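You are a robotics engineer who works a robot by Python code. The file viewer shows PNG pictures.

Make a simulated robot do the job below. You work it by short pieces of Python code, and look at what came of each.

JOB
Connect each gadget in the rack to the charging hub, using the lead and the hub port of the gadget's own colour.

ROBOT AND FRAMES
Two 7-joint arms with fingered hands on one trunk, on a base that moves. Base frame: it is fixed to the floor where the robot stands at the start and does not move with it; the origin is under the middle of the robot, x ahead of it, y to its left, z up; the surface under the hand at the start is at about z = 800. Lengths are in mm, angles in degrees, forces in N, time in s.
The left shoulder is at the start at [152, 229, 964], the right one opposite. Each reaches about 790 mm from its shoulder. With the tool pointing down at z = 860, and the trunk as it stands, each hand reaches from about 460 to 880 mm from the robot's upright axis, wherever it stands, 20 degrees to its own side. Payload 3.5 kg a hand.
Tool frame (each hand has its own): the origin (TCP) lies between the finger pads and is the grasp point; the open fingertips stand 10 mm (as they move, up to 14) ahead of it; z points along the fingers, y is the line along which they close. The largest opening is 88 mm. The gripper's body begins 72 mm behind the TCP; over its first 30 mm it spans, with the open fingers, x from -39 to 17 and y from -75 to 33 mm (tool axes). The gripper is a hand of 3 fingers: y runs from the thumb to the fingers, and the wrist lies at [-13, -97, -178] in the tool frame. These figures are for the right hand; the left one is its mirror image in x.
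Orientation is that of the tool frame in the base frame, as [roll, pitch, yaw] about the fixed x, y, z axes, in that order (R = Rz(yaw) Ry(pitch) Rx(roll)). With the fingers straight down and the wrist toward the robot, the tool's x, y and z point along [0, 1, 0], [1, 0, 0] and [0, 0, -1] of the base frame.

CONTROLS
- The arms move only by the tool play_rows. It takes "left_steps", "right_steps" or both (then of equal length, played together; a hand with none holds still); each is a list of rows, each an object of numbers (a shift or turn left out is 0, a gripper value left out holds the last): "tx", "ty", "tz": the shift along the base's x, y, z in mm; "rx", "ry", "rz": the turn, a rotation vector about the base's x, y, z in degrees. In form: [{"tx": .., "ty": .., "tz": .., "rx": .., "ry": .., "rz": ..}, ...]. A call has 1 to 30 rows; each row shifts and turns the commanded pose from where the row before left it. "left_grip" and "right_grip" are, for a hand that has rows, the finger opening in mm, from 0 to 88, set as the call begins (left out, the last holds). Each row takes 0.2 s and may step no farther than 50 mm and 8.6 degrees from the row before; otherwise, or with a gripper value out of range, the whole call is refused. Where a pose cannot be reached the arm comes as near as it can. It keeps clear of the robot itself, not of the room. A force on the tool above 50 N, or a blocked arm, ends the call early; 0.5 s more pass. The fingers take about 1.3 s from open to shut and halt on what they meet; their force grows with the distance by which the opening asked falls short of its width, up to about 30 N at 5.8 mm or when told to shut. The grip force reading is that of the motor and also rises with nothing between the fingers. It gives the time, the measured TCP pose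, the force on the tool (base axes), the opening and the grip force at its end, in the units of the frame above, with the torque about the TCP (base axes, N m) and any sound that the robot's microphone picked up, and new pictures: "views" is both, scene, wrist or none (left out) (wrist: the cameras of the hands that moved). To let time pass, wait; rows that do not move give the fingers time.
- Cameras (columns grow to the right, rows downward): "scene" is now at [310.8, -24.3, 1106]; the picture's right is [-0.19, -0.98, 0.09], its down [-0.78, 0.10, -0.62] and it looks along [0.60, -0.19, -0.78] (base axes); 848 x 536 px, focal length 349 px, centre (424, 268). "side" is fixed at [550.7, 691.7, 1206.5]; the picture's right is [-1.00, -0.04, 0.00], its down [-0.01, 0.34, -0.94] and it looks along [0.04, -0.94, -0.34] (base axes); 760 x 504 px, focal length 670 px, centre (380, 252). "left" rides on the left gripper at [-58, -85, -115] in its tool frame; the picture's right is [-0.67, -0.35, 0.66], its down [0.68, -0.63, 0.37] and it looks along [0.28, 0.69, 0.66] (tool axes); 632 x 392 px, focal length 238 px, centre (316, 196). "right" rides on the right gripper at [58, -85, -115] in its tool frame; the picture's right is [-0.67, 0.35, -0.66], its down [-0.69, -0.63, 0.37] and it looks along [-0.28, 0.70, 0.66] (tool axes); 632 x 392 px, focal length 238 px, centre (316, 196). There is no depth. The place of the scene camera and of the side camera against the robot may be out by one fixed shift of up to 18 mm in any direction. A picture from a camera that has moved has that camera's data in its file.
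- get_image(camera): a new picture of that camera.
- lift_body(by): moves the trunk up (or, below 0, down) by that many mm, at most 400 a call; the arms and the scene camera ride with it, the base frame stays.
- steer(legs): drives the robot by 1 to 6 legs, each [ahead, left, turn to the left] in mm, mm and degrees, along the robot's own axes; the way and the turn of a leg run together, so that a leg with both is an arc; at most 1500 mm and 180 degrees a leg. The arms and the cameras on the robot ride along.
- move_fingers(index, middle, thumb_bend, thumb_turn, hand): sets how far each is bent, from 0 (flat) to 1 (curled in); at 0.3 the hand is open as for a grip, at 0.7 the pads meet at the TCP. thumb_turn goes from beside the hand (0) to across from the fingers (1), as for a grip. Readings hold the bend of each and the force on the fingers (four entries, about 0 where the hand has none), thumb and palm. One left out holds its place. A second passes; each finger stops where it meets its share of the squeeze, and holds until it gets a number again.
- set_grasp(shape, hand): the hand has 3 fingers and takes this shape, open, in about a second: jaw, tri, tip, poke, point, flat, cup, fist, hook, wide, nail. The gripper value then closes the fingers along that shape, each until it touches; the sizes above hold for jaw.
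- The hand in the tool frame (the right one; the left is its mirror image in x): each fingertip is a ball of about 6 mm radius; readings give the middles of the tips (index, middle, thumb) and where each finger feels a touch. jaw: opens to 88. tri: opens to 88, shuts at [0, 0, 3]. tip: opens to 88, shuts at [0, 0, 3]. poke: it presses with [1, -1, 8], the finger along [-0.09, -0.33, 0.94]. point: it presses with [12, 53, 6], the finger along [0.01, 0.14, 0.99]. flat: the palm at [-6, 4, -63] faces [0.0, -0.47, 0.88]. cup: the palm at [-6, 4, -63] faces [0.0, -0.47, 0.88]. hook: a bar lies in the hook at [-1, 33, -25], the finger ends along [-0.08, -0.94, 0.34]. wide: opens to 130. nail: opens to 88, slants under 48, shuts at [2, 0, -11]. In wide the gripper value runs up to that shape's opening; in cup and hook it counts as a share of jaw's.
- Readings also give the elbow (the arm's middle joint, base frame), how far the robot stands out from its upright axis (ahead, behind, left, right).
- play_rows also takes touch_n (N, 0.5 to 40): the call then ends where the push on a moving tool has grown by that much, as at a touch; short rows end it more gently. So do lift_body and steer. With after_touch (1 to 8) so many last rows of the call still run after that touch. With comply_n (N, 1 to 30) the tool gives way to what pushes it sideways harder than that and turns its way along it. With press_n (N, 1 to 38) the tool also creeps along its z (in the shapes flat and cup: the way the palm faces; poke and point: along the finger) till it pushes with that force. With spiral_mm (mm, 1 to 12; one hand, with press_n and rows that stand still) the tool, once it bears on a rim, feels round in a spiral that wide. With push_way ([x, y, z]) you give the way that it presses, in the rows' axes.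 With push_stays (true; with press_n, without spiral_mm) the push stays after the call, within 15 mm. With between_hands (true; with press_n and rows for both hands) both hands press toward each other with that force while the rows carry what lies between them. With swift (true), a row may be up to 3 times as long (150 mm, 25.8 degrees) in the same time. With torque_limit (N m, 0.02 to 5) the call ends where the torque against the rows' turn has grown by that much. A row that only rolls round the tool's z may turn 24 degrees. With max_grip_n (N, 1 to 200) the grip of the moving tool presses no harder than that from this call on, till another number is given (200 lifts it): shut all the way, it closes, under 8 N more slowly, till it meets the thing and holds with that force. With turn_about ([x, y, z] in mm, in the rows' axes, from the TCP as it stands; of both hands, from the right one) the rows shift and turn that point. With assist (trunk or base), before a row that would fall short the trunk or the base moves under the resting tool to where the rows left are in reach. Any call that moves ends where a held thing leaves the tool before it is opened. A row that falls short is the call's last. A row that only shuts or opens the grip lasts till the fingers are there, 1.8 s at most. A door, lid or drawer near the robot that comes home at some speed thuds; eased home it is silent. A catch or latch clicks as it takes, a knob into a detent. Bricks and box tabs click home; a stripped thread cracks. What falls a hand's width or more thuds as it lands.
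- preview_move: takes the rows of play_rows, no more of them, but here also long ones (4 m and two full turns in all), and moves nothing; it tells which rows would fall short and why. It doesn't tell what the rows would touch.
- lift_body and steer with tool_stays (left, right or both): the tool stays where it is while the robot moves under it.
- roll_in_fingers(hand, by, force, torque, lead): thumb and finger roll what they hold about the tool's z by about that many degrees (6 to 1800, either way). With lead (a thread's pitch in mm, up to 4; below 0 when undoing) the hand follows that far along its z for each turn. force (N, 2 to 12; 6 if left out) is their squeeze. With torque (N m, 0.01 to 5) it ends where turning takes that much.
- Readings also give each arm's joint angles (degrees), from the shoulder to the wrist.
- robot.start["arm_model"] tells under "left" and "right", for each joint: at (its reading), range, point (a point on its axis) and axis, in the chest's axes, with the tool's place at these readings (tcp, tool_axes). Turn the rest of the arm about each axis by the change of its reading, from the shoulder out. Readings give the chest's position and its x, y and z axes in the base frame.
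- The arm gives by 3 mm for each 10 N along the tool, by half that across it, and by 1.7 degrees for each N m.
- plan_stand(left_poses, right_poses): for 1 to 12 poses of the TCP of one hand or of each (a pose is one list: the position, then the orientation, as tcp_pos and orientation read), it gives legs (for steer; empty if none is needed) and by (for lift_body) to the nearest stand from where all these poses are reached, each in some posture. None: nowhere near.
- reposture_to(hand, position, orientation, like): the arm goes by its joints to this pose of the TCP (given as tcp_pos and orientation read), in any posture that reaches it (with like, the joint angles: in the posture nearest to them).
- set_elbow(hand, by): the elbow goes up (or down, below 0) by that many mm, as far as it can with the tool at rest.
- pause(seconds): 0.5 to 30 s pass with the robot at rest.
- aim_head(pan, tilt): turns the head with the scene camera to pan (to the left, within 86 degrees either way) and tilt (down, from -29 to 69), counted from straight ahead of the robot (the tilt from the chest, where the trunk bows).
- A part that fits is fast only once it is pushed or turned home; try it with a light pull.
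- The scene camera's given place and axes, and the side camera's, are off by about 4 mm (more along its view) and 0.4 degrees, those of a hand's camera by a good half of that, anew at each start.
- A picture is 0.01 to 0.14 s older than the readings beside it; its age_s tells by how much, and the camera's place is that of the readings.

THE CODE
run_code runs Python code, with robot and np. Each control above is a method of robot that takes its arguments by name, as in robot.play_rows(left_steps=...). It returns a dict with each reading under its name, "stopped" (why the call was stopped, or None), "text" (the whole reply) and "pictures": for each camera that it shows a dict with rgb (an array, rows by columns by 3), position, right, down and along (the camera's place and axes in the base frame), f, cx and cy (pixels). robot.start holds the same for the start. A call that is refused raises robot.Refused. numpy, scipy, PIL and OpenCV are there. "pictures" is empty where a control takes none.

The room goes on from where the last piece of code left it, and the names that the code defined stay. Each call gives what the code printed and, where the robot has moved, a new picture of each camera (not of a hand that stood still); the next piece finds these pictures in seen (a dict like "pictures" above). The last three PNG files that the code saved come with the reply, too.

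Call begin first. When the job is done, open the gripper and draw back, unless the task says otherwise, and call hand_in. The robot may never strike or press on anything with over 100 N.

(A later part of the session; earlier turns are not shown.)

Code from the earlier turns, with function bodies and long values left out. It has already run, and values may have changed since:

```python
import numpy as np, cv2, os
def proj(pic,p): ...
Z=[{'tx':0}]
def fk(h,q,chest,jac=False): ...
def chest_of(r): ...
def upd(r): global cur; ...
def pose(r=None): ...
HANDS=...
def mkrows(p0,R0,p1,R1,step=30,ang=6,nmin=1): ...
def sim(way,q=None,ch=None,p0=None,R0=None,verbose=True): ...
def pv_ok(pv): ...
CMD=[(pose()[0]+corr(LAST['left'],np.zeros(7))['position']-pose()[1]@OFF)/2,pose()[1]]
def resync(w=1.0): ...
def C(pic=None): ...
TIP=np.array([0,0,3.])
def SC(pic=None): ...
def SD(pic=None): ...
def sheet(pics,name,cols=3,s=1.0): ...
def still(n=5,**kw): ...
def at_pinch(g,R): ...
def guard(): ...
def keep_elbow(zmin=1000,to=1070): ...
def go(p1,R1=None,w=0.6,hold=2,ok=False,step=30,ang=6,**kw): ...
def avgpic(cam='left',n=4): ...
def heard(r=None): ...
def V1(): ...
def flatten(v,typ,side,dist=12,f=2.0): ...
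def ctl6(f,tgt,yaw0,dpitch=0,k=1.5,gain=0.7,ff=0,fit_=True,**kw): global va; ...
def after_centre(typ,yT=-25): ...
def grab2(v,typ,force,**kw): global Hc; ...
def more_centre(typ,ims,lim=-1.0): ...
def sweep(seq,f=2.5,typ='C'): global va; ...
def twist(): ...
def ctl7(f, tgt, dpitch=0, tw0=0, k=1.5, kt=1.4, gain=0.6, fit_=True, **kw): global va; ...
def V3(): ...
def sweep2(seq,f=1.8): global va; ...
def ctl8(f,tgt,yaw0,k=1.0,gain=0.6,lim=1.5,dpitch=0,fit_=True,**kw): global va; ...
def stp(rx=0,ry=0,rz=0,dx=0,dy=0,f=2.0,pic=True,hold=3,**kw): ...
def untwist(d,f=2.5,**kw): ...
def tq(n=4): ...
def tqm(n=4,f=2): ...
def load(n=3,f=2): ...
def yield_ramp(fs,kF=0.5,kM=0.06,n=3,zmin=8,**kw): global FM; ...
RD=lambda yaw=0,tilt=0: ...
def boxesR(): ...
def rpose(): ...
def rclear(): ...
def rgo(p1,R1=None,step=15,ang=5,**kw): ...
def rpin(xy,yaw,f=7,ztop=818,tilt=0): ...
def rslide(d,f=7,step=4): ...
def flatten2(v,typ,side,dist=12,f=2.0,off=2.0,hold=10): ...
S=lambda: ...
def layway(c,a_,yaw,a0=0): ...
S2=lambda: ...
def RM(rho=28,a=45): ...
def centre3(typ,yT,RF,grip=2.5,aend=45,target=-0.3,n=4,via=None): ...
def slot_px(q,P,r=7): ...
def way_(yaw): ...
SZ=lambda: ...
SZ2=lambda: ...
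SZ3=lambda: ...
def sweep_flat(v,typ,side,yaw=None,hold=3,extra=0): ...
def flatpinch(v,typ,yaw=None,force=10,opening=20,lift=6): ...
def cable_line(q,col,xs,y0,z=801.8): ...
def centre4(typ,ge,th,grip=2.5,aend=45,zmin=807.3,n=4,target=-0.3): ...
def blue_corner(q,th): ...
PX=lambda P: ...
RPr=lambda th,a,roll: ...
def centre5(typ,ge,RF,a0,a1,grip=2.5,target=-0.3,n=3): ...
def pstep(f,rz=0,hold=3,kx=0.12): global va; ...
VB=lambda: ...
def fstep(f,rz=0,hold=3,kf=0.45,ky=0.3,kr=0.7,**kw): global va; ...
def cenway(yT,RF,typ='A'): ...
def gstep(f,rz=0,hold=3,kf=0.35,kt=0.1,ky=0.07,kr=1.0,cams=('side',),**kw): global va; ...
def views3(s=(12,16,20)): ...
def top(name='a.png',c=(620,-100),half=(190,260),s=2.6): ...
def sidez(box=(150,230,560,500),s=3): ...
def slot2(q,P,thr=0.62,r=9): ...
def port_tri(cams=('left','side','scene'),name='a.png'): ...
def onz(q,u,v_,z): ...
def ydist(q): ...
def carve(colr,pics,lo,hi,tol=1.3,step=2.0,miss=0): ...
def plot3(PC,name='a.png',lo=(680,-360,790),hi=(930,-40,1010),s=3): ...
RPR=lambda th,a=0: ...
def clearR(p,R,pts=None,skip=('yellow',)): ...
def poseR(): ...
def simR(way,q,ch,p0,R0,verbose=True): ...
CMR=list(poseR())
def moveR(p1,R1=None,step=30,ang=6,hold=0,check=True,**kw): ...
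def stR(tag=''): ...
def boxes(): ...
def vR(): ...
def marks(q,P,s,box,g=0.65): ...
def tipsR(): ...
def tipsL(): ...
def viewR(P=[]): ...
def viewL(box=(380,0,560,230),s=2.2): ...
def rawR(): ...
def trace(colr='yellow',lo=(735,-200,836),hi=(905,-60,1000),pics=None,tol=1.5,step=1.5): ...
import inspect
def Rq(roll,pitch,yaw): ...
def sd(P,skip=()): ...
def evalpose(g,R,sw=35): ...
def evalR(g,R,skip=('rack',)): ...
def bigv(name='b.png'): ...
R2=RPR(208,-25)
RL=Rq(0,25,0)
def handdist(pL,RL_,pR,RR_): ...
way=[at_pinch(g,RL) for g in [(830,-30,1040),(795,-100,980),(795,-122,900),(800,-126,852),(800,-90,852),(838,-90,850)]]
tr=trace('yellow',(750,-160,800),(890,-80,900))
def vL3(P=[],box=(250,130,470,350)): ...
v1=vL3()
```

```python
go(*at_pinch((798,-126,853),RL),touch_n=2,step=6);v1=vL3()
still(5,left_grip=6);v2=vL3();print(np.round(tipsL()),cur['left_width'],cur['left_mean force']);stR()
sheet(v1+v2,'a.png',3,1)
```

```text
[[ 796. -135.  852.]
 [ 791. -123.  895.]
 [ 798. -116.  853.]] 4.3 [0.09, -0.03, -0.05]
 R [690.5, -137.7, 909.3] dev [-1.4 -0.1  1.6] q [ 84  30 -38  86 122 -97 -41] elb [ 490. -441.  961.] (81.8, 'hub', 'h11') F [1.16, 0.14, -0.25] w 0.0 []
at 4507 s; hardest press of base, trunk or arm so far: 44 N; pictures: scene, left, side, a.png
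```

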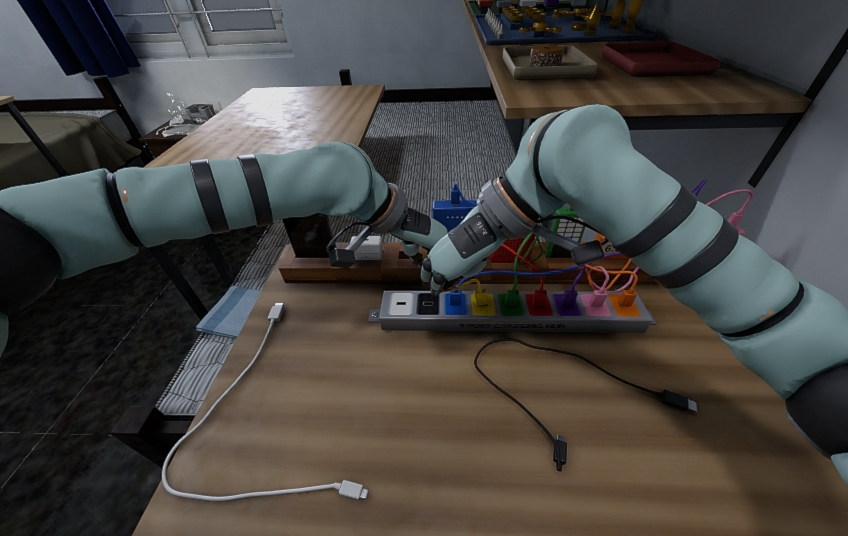

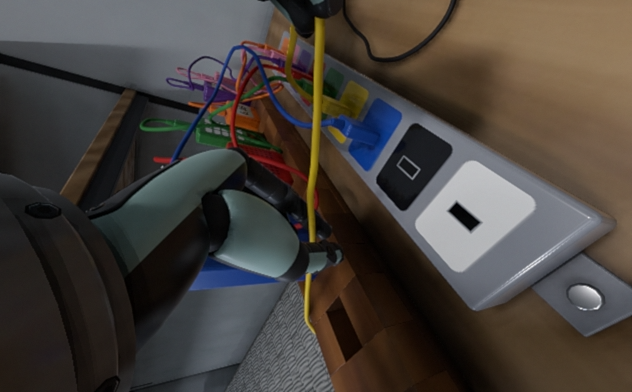

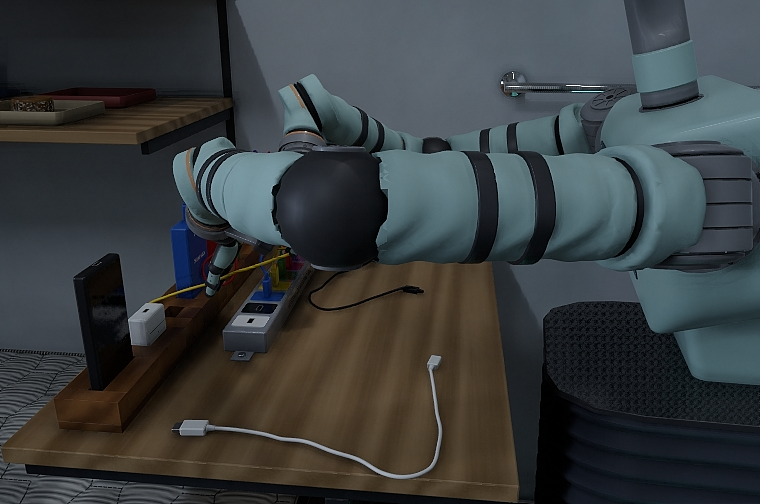

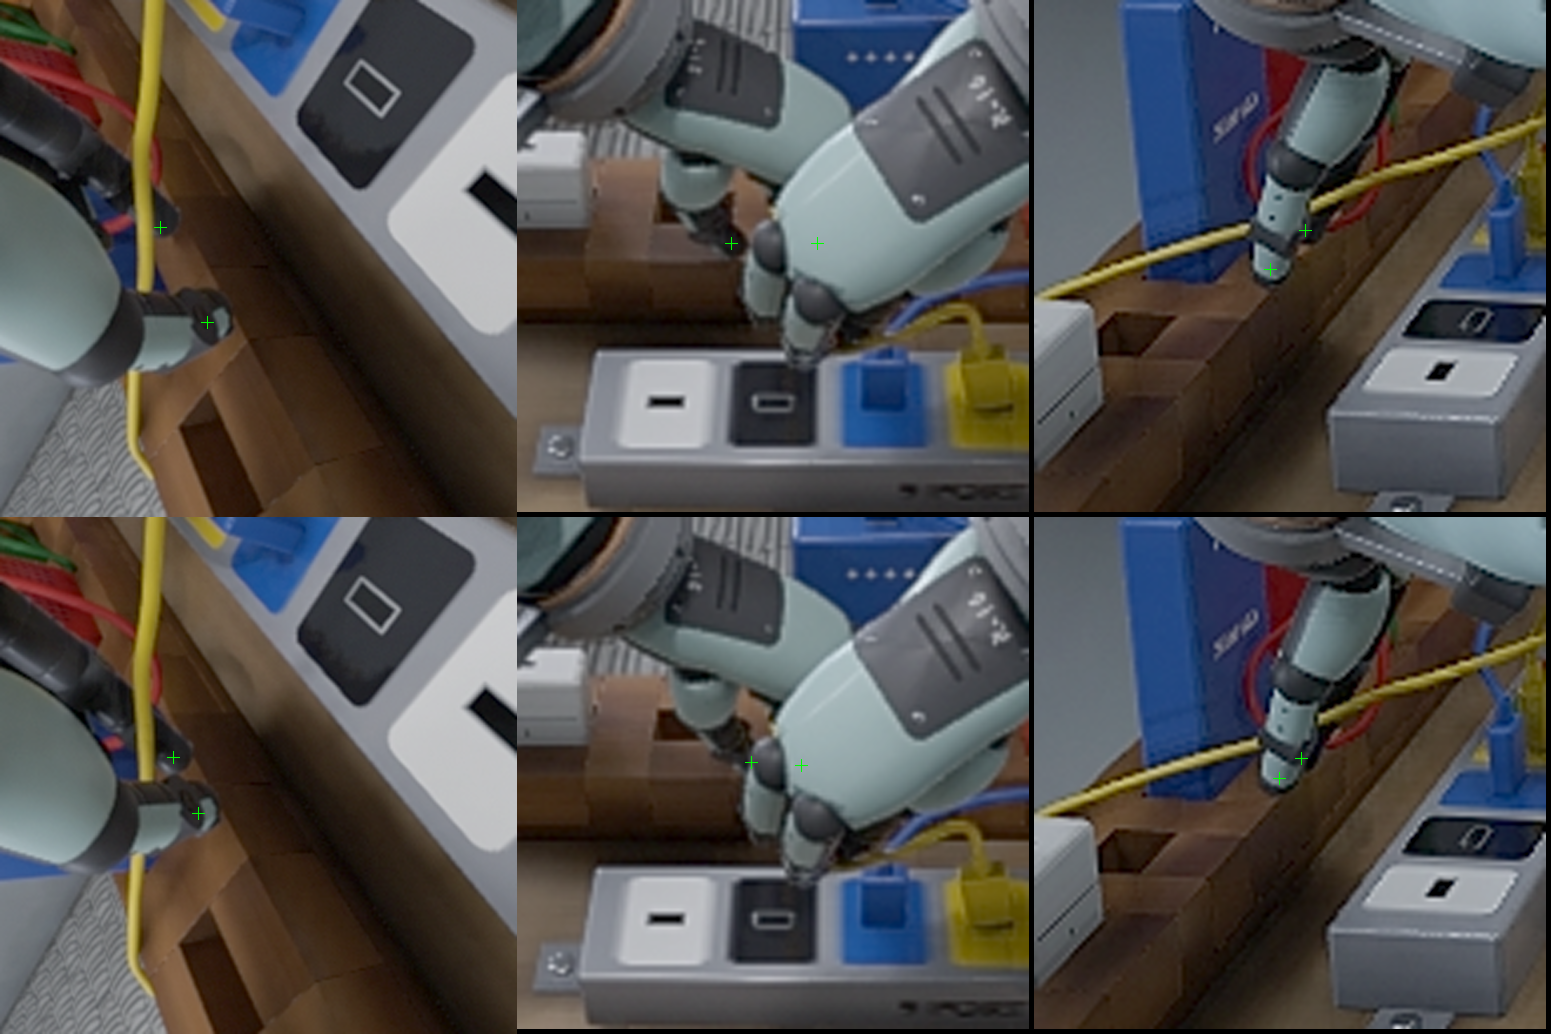

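```python
def FF():
    r=upd(robot.pause(seconds=0.6));a=np.array(r['left_mean force']);b=np.array(r['right_mean force']);print('L',cur['left_tcp_pos'],'FL',a,'FR',b,round(np.linalg.norm(b),2),'w',cur['left_width'],heard());return a,b
for g in [(802,-110,852),(806,-95,851),(810,-80,851)]:
    r=go(*at_pinch(g,RL),touch_n=2.5,step=5,ok=True);a,b=FF()
    if r['stopped'] or np.linalg.norm(b)>3.5: break
sheet(vL3(),'a.png',3,1)
```

```text
L [801.9, -108.2, 855.5] FL [-0.52 -0.6  -0.09] FR [ 1.82  0.   -0.72] 1.96 w 7.0 []
L [806.7, -93.7, 852.1] FL [-0.51 -0.82  0.38] FR [ 2.67  0.77 -1.15] 3.01 w 6.6 []
L [809.4, -79.6, 854.4] FL [-0.62 -0.72  0.03] FR [ 1.84  0.02 -0.56] 1.92 w 7.2 []
at 4513 s; hardest press of base, trunk or arm so far: 44 N; pictures: scene, left, side, a.png
```

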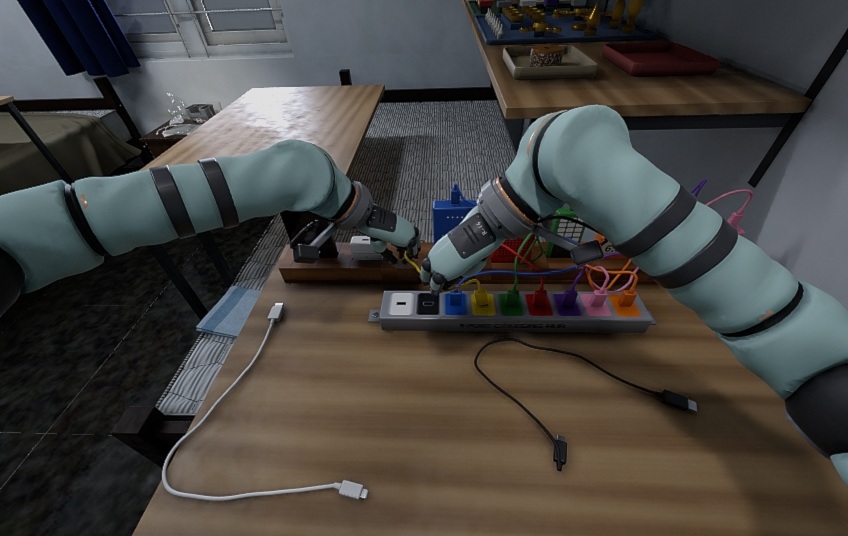

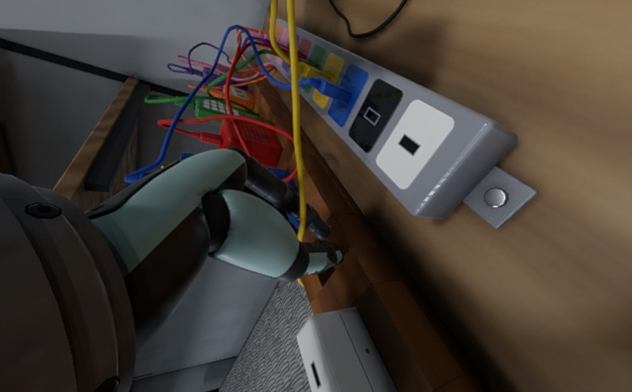

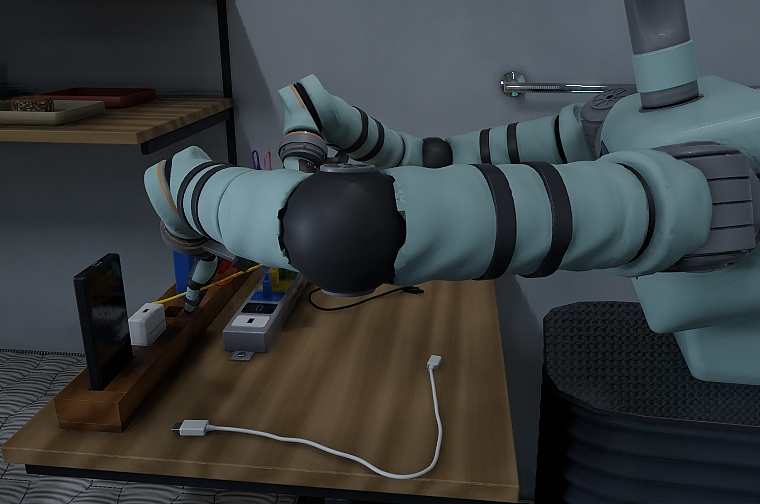

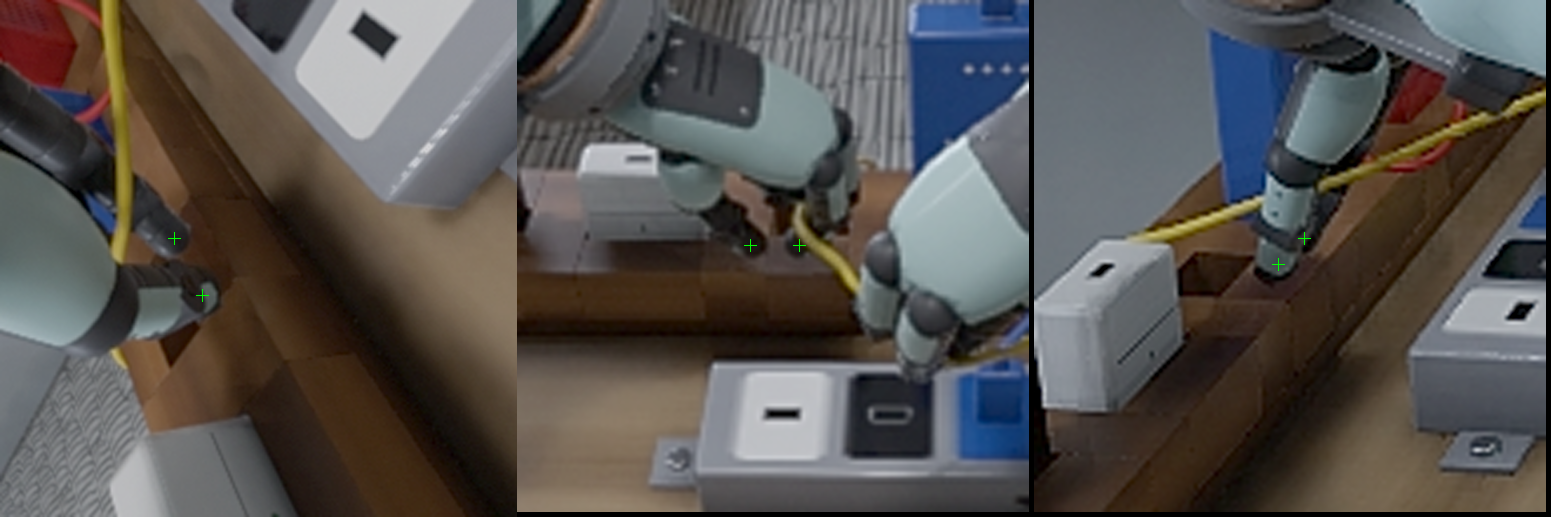

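```python
for g in [(824,-83,851),(838,-86,851)]:
    r=go(*at_pinch(g,RL),touch_n=2.5,step=5,ok=True);a,b=FF()
    if r['stopped'] or np.linalg.norm(b)>4: break
print(guard())
R3=RPR(205,-25)
print(simR([(np.array(g)-R3@TIP,R3) for g in [(672,-160,905),(650,-185,905)]],cur['right_joint angles'],chest_of(cur),*poseR()))
v1=vL3()
r=moveR(np.array((672,-158,905.))-R3@TIP,R3,step=4,hold=2,touch_n=3.0);FF();stR()
sheet(v1+vL3(),'a.png',3,1)
```

```text
L [823.4, -82.3, 853.3] FL [-1.06 -0.61 -0.11] FR [ 1.97  0.11 -0.41] 2.02 w 3.9 []
L [837.2, -86.4, 853.4] FL [-1.18 -0.73 -0.18] FR [ 1.17  0.29 -0.06] 1.21 w 6.2 []
(1.0, 'blue', 'h8')
   [ 671. -161.  908.] q [ 80.  35. -37.  95. 121. -95. -38.] err 0.0 elb [ 479. -466.  950.] (82.2, 'hub', 'h11')
   [ 649. -186.  908.] q [ 76.  40. -35. 101. 123. -95. -36.] err 0.0 elb [ 462. -494.  946.] (70.9, 'rail', 'upper')
(array([ 76.2 ,  39.92, -34.99, 101.33, 122.99, -95.44, -36.28]), np.float64(0.0019453525020827435), (70.9, 'rail', 'upper'), np.float64(41.00808290481734))
L [837.2, -86.5, 853.4] FL [-0.88 -0.99  0.2 ] FR [ 2.91  0.36 -1.03] 3.11 w 6.8 []
 R [671.1, -157.0, 907.0] dev [ 0.2  1.5 -0.7] q [ 80  35 -37  95 121 -95 -36] elb [ 479. -464.  951.] (83.1, 'hub', 'h11') F [2.91, 0.36, -1.03] w 0.0 []
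at 4519 s; hardest press of base, trunk or arm so far: 44 N; pictures: scene, right, left, side, a.png
```

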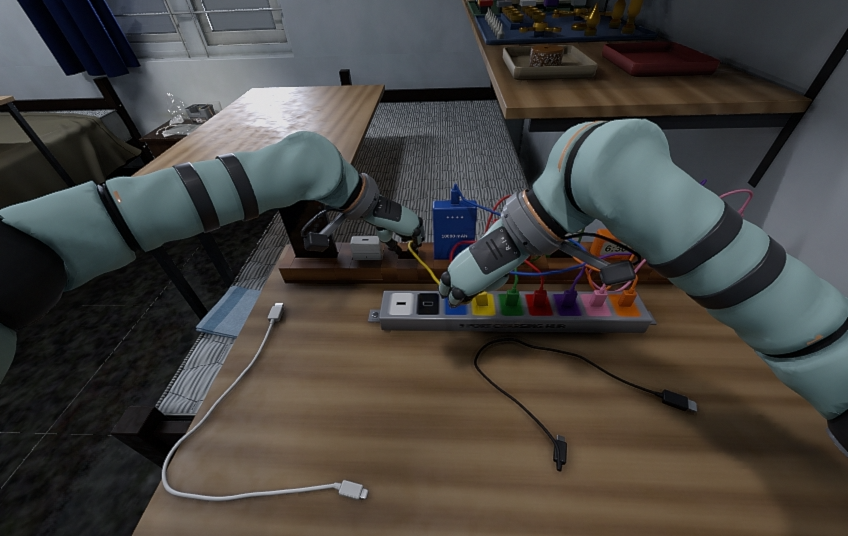

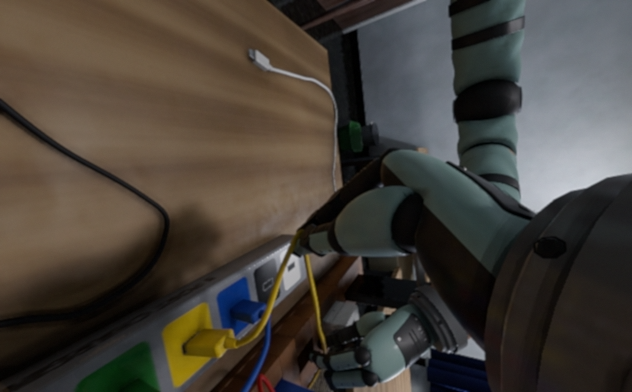

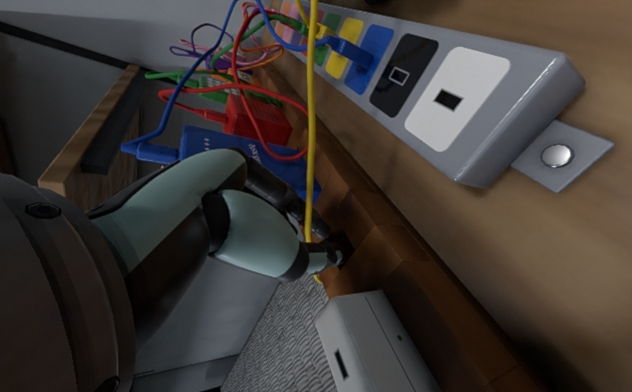

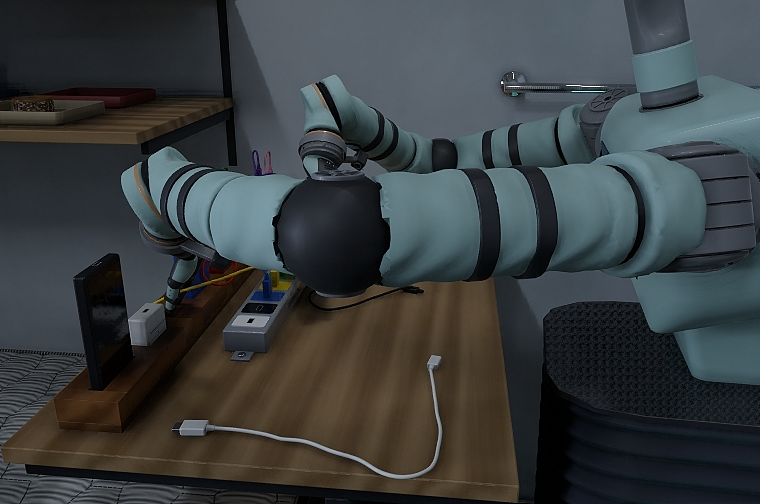

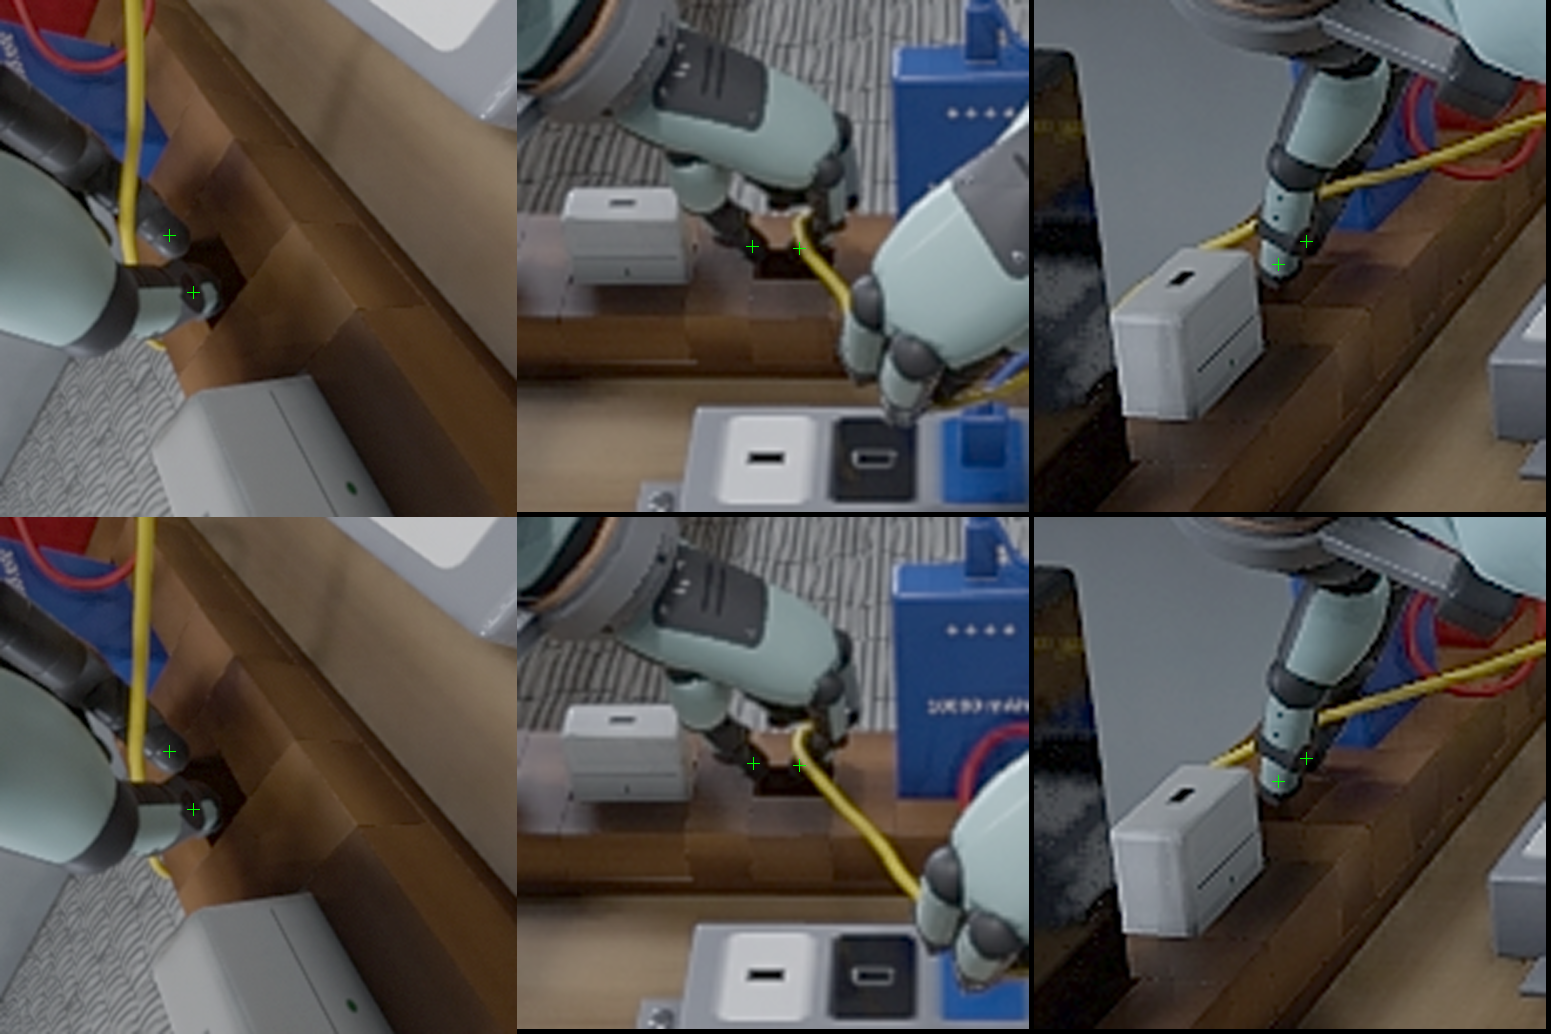

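```python
p,R,pts=fk('left',cur['left_joint angles'],chest_of(cur));S_=pts[1];print(S_,pts[3])
for g in [(838,-86,851),(860,-86,852),(880,-88,855),(895,-88,858),(920,-90,880),(935,-92,900),(935,-92,960),(925,-92,1040),(880,-92,1080),(825,-92,1080)]:
    res=[]
    for pitch in (-10,0,10,20,25):
      for roll in (-5,0,5,10):
        for yaw in (-15,-5,5):
            e=evalpose(np.array(g,float),Rq(roll,pitch,yaw),45)
            if e: res.append((min(e[0]-10,e[1],e[4]-10),pitch,roll,yaw,e))
    res.sort(key=lambda t:-t[0]);print(g,res[0],res[1][:4],res[2][:4])
```

```text
[ 301.54  122.92 1043.43] [ 588.66  218.12 1048.19]
(838, -86, 851) (10, -10, 10, 5, (105, 10, 'white', np.int64(11), 168, array([ 577.,  183., 1154.]))) (9, -10, 5, 5) (8, -10, -5, 5)
(860, -86, 852) (2, 20, 10, -15, (39, 2, 'blue', np.int64(8), 56, array([ 591.,  144., 1128.]))) (2, 25, 5, -15) (1, 10, 10, -15)
(880, -88, 855) (7, -10, 10, -15, (32, 7, 'white', np.int64(11), 107, array([ 583.,  189., 1131.]))) (7, 25, 0, 5) (5, -10, 5, -15)
(895, -88, 858) (16, 25, 0, 5, (29, 16, 'blue', np.int64(5), 35, array([ 597.,  133., 1109.]))) (12, 20, 0, 5) (11, 25, 5, 5)
(920, -90, 880) (20, 10, 0, 5, (35, 20, 'blue', np.int64(5), 53, array([ 592.,  146., 1126.]))) (16, 10, 5, 5) (15, 20, 0, 5)
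(935, -92, 900) (25, 0, 0, 5, (41, 25, 'black', np.int64(3), 63, array([ 589.,  152., 1134.]))) (24, 10, 5, 5) (23, 0, 5, 5)
(935, -92, 960) (46, 0, 5, 5, (107, 47, 'black', np.int64(3), 56, array([ 579.,  143., 1163.]))) (42, -10, 10, 5) (42, 0, 10, 5)
(925, -92, 1040) (76, -10, -5, 5, (150, 85, 'black', np.int64(3), 86, array([ 554.,  176., 1202.]))) (72, -10, 0, 5) (67, -10, 5, 5)
(880, -92, 1080) (108, -10, -5, 5, (204, 133, 'shelf', np.int64(8), 118, array([ 523.,  196., 1236.]))) (103, -10, 0, 5) (97, -10, 5, 5)
(825, -92, 1080) (148, -10, -5, 5, (233, 148, 'blue', np.int64(12), 168, array([ 495.,  219., 1255.]))) (145, -10, -5, -5) (145, -10, 0, 5)
at 4519 s; hardest press of base, trunk or arm so far: 44 N; pictures: none, as the robot has not moved
```

```python
r=moveR(np.array((654,-176,903.))-R3@TIP,R3,step=4,hold=2,touch_n=2.5);FF();stR()
RL2=Rq(3,25,-3)
for g in [(850,-85,851),(862,-85,852)]:
    r=go(*at_pinch(g,RL2),touch_n=2.5,step=4,ang=2,ok=True);a,b=FF()
    if r['stopped'] or np.linalg.norm(b)>4.5: break
print(guard())
sheet(vL3(),'a.png',3,1)
```

```text
STOPPED stopped in row 6 (right hand): the force on the tool changed by as much as was asked; the commanded pose now lies on the row's line, as far along as the tool got
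L [837.1, -86.9, 852.9] FL [ 0.98 -0.42 -0.53] FR [ 2.06 -0.15 -0.69] 2.18 w 6.7 []
 R [660.5, -167.5, 905.8] dev [ 0.1 -0.1  0. ] q [ 79  37 -37  98 122 -95 -36] elb [ 470. -477.  954.] (79.5, 'rail', 'upper') F [2.06, -0.15, -0.69] w 0.0 []
L [849.3, -87.0, 853.2] FL [-1.17 -1.18 -0.36] FR [ 3.23  0.77 -1.1 ] 3.5 w 4.1 []
STOPPED stopped in row 5 (left hand): the force on the tool changed by as much as was asked; the commanded pose now lies on the row's line, as far along as the tool got
L [858.6, -88.5, 853.2] FL [ 0.06 -1.   -1.4 ] FR [ 2.7   0.5  -0.73] 2.84 w 6.2 []
(-2.1, 'blue', 'h8')
at 4526 s; hardest press of base, trunk or arm so far: 44 N; pictures: scene, right, left, side, a.png
```

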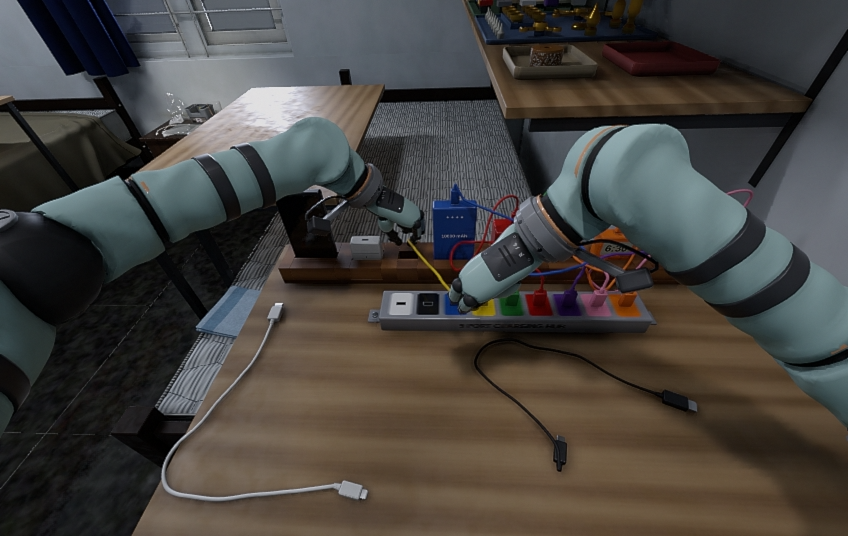

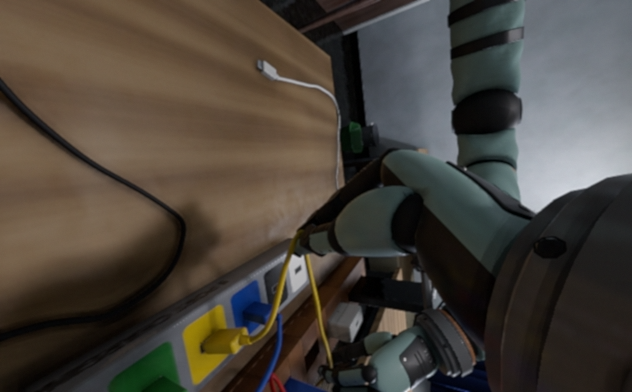

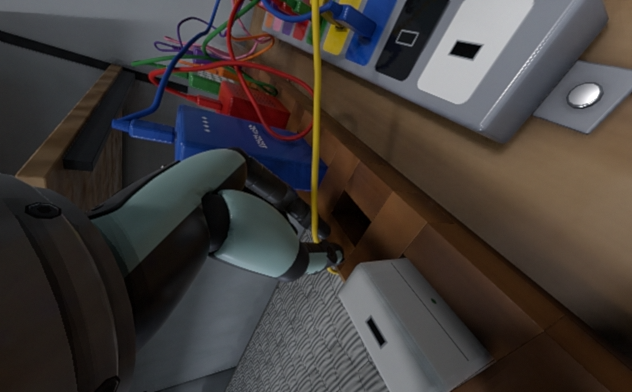

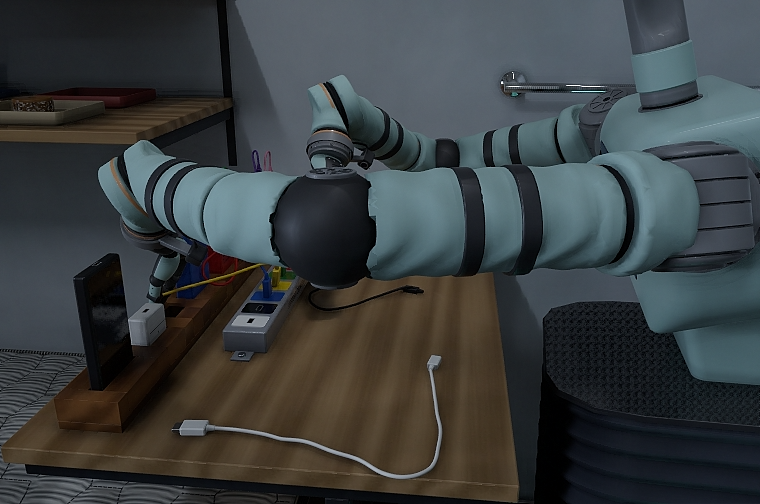

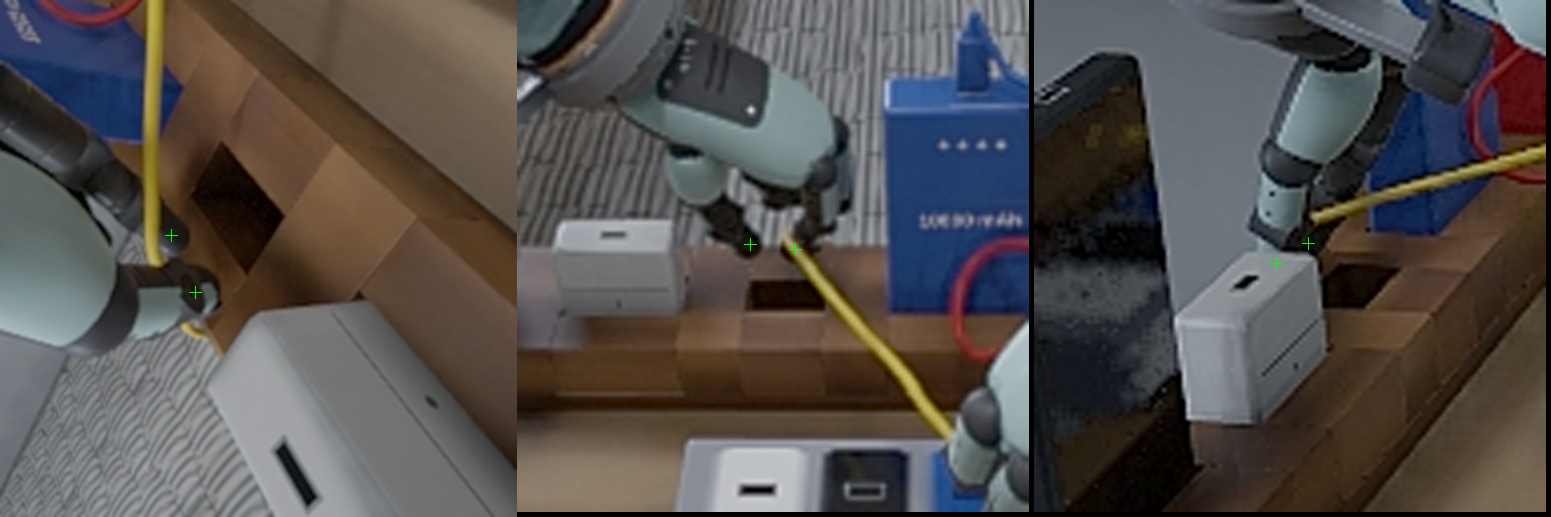

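```python
still(8,left_grip=0,max_grip_n=10);print(cur['left_fingertips'],cur['left_finger forces'],cur['left_grasp_force']);FF();v1=vL3()
r=moveR(CMR[0]+np.array([9,4,0.]),None,step=3,hold=2);FF();stR()
sheet(v1+vL3(),'a.png',3,1)
```

```text
[[-2.0, 6.1, 3.8], [7.1, -2.2, -49.2], [-0.7, -1.0, 2.9]] [0.0, 0.0, 0.0, 0.0, 0.0, 0.0] 9.8
L [857.1, -89.2, 854.9] FL [-2.69 -1.81  0.12] FR [ 4.4   1.43 -1.08] 4.75 w 0.0 []
L [857.4, -87.2, 854.0] FL [ 1.05  0.18 -0.11] FR [-0.08  0.11  0.2 ] 0.24 w 0.0 []
 R [669.9, -163.1, 905.7] dev [ 0.5  0.3 -0.1] q [ 80  36 -37  96 121 -95 -37] elb [ 476. -468.  953.] (82.0, 'hub', 'h11') F [-0.08, 0.11, 0.2] w 0.0 []
at 4530 s; hardest press of base, trunk or arm so far: 44 N; pictures: scene, right, left, side, a.png
```

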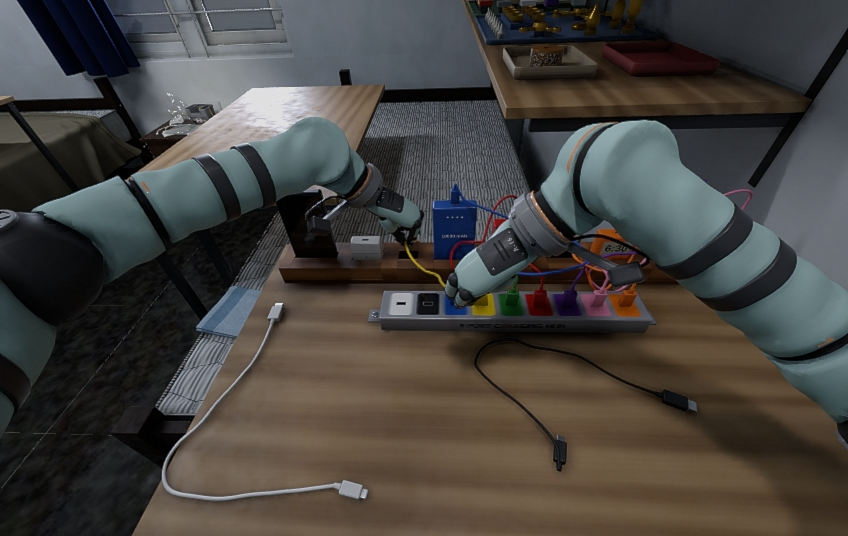

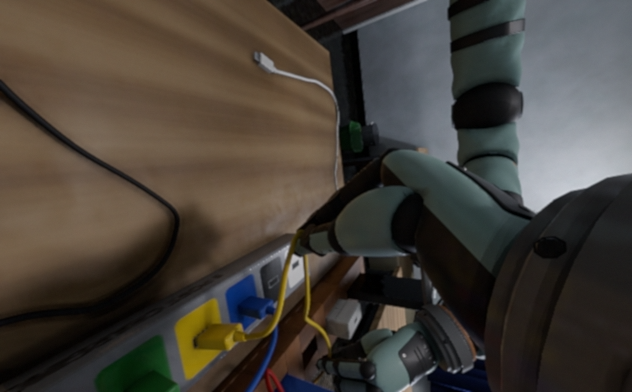

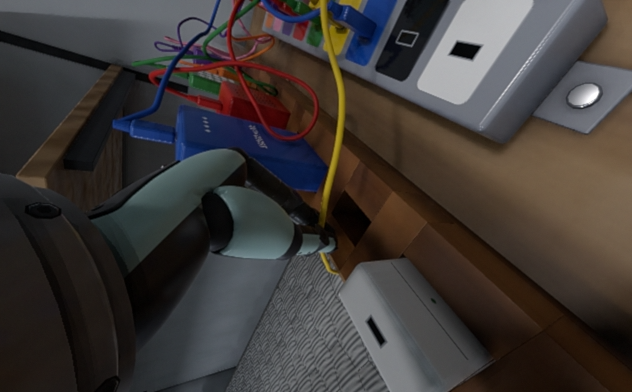

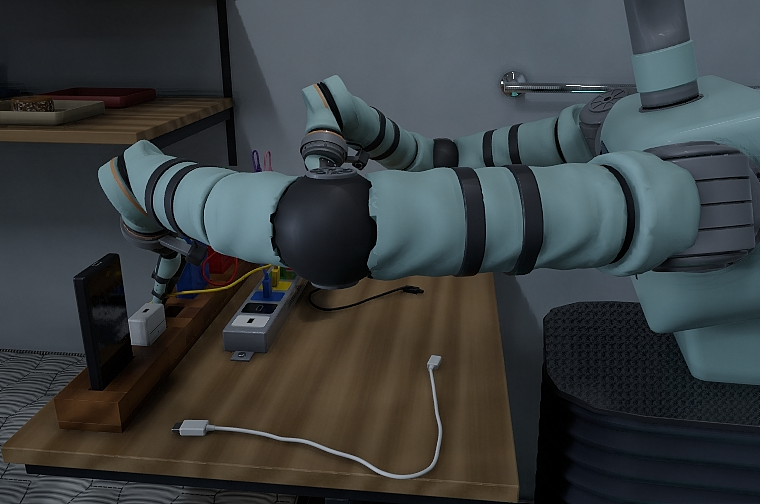

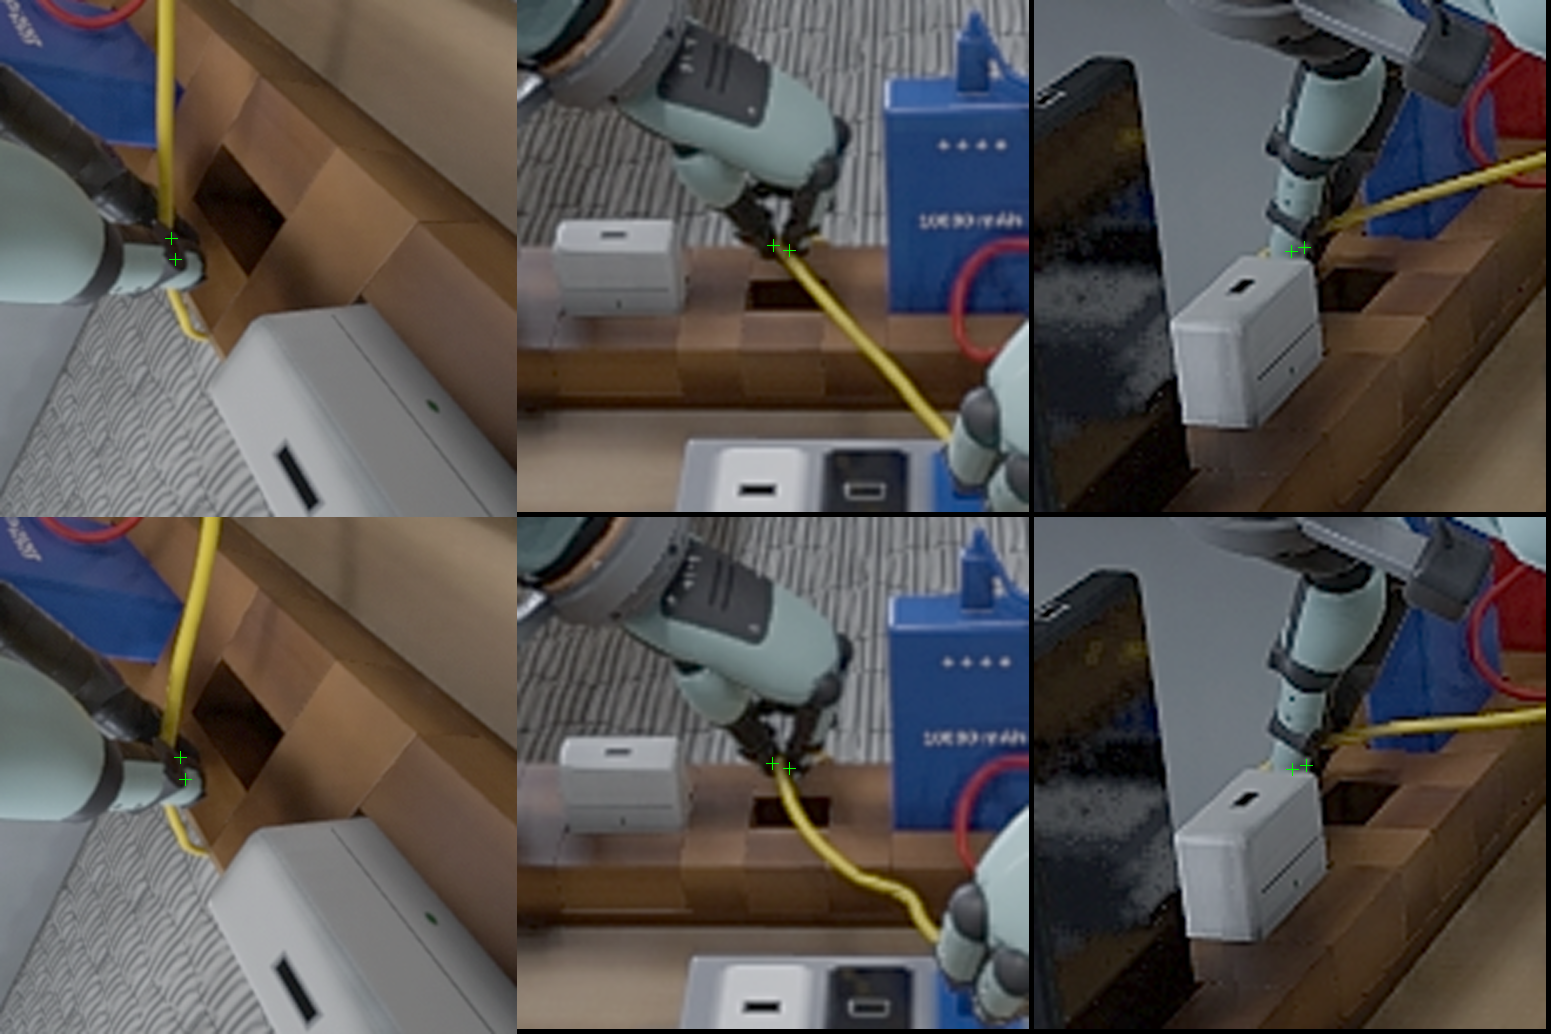

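```python
def both(gL,RL_,gR,RR_,step=6,ang=3,hold=3,**kw):
    pL=np.array(gL,float)-RL_@TIP;pR=np.array(gR,float)-RR_@TIP
    n=max(len(mkrows(*CMD,pL,RL_,step,ang)),len(mkrows(*CMR,pR,RR_,step,ang)))
    a=mkrows(*CMD,pL,RL_,1e3,1e3,n)+Z*hold;b=mkrows(*CMR,pR,RR_,1e3,1e3,n)+Z*hold
    assert len(a)==len(b)<=30
    pv=robot.preview_move(left_steps=a,right_steps=b)
    if not pv_ok(pv): raise RuntimeError('preview: '+pv['text'][:500])
    r=upd(robot.play_rows(left_steps=a,right_steps=b,**kw))
    if r['stopped']: print('STOPPED',r['stopped']);resync();CMR[:]=poseR()
    else: CMD[:]=[pL,RL_];CMR[:]=[pR,RR_]
    A=pose()[0]+pose()[1]@TIP;B=poseR()[0]+poseR()[1]@TIP
    print('span',round(np.linalg.norm(A-B)),'R-boot',round(np.linalg.norm(B-[729,-202,866])),'hands',handdist(*pose(),*poseR()),guard(),clearR(*poseR()))
    return r
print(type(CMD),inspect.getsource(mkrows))
seq=[((880,-88,866),Rq(2,22,2),(693,-152,906)),((905,-90,880),Rq(2,14,5),(716,-145,908)),((928,-92,888),Rq(2,7,5),(738,-142,910))]
sim([at_pinch(g,R) for g,R,_ in seq])
for gL,RL_,gR in seq:
    r=both(gL,RL_,gR,R3,touch_n=2.0);FF()
    if r['stopped']: break
bigv('b.png');sheet(vL3(),'a.png',3,1)
```

```text
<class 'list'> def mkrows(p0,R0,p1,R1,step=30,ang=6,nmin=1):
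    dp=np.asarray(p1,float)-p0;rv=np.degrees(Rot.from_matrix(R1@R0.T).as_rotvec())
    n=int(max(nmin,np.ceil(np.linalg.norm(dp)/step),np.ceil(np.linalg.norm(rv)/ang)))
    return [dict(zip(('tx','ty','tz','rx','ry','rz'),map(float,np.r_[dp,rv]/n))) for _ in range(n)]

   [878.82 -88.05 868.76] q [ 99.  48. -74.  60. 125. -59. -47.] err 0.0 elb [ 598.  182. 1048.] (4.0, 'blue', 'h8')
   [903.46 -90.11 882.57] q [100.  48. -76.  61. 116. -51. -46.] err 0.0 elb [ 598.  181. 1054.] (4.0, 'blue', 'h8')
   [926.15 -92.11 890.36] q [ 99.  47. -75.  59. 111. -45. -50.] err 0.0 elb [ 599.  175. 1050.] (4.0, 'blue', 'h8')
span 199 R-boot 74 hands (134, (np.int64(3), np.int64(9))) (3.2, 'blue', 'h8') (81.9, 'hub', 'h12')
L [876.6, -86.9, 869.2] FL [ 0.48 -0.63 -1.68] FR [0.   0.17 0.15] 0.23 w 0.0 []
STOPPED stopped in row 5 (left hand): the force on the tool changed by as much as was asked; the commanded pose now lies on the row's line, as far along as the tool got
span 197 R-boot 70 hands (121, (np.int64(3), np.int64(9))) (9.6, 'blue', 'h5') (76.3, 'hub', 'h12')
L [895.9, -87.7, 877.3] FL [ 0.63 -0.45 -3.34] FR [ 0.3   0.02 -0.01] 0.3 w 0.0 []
at 4536 s; hardest press of base, trunk or arm so far: 44 N; pictures: scene, right, left, side, b.png, a.png
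```

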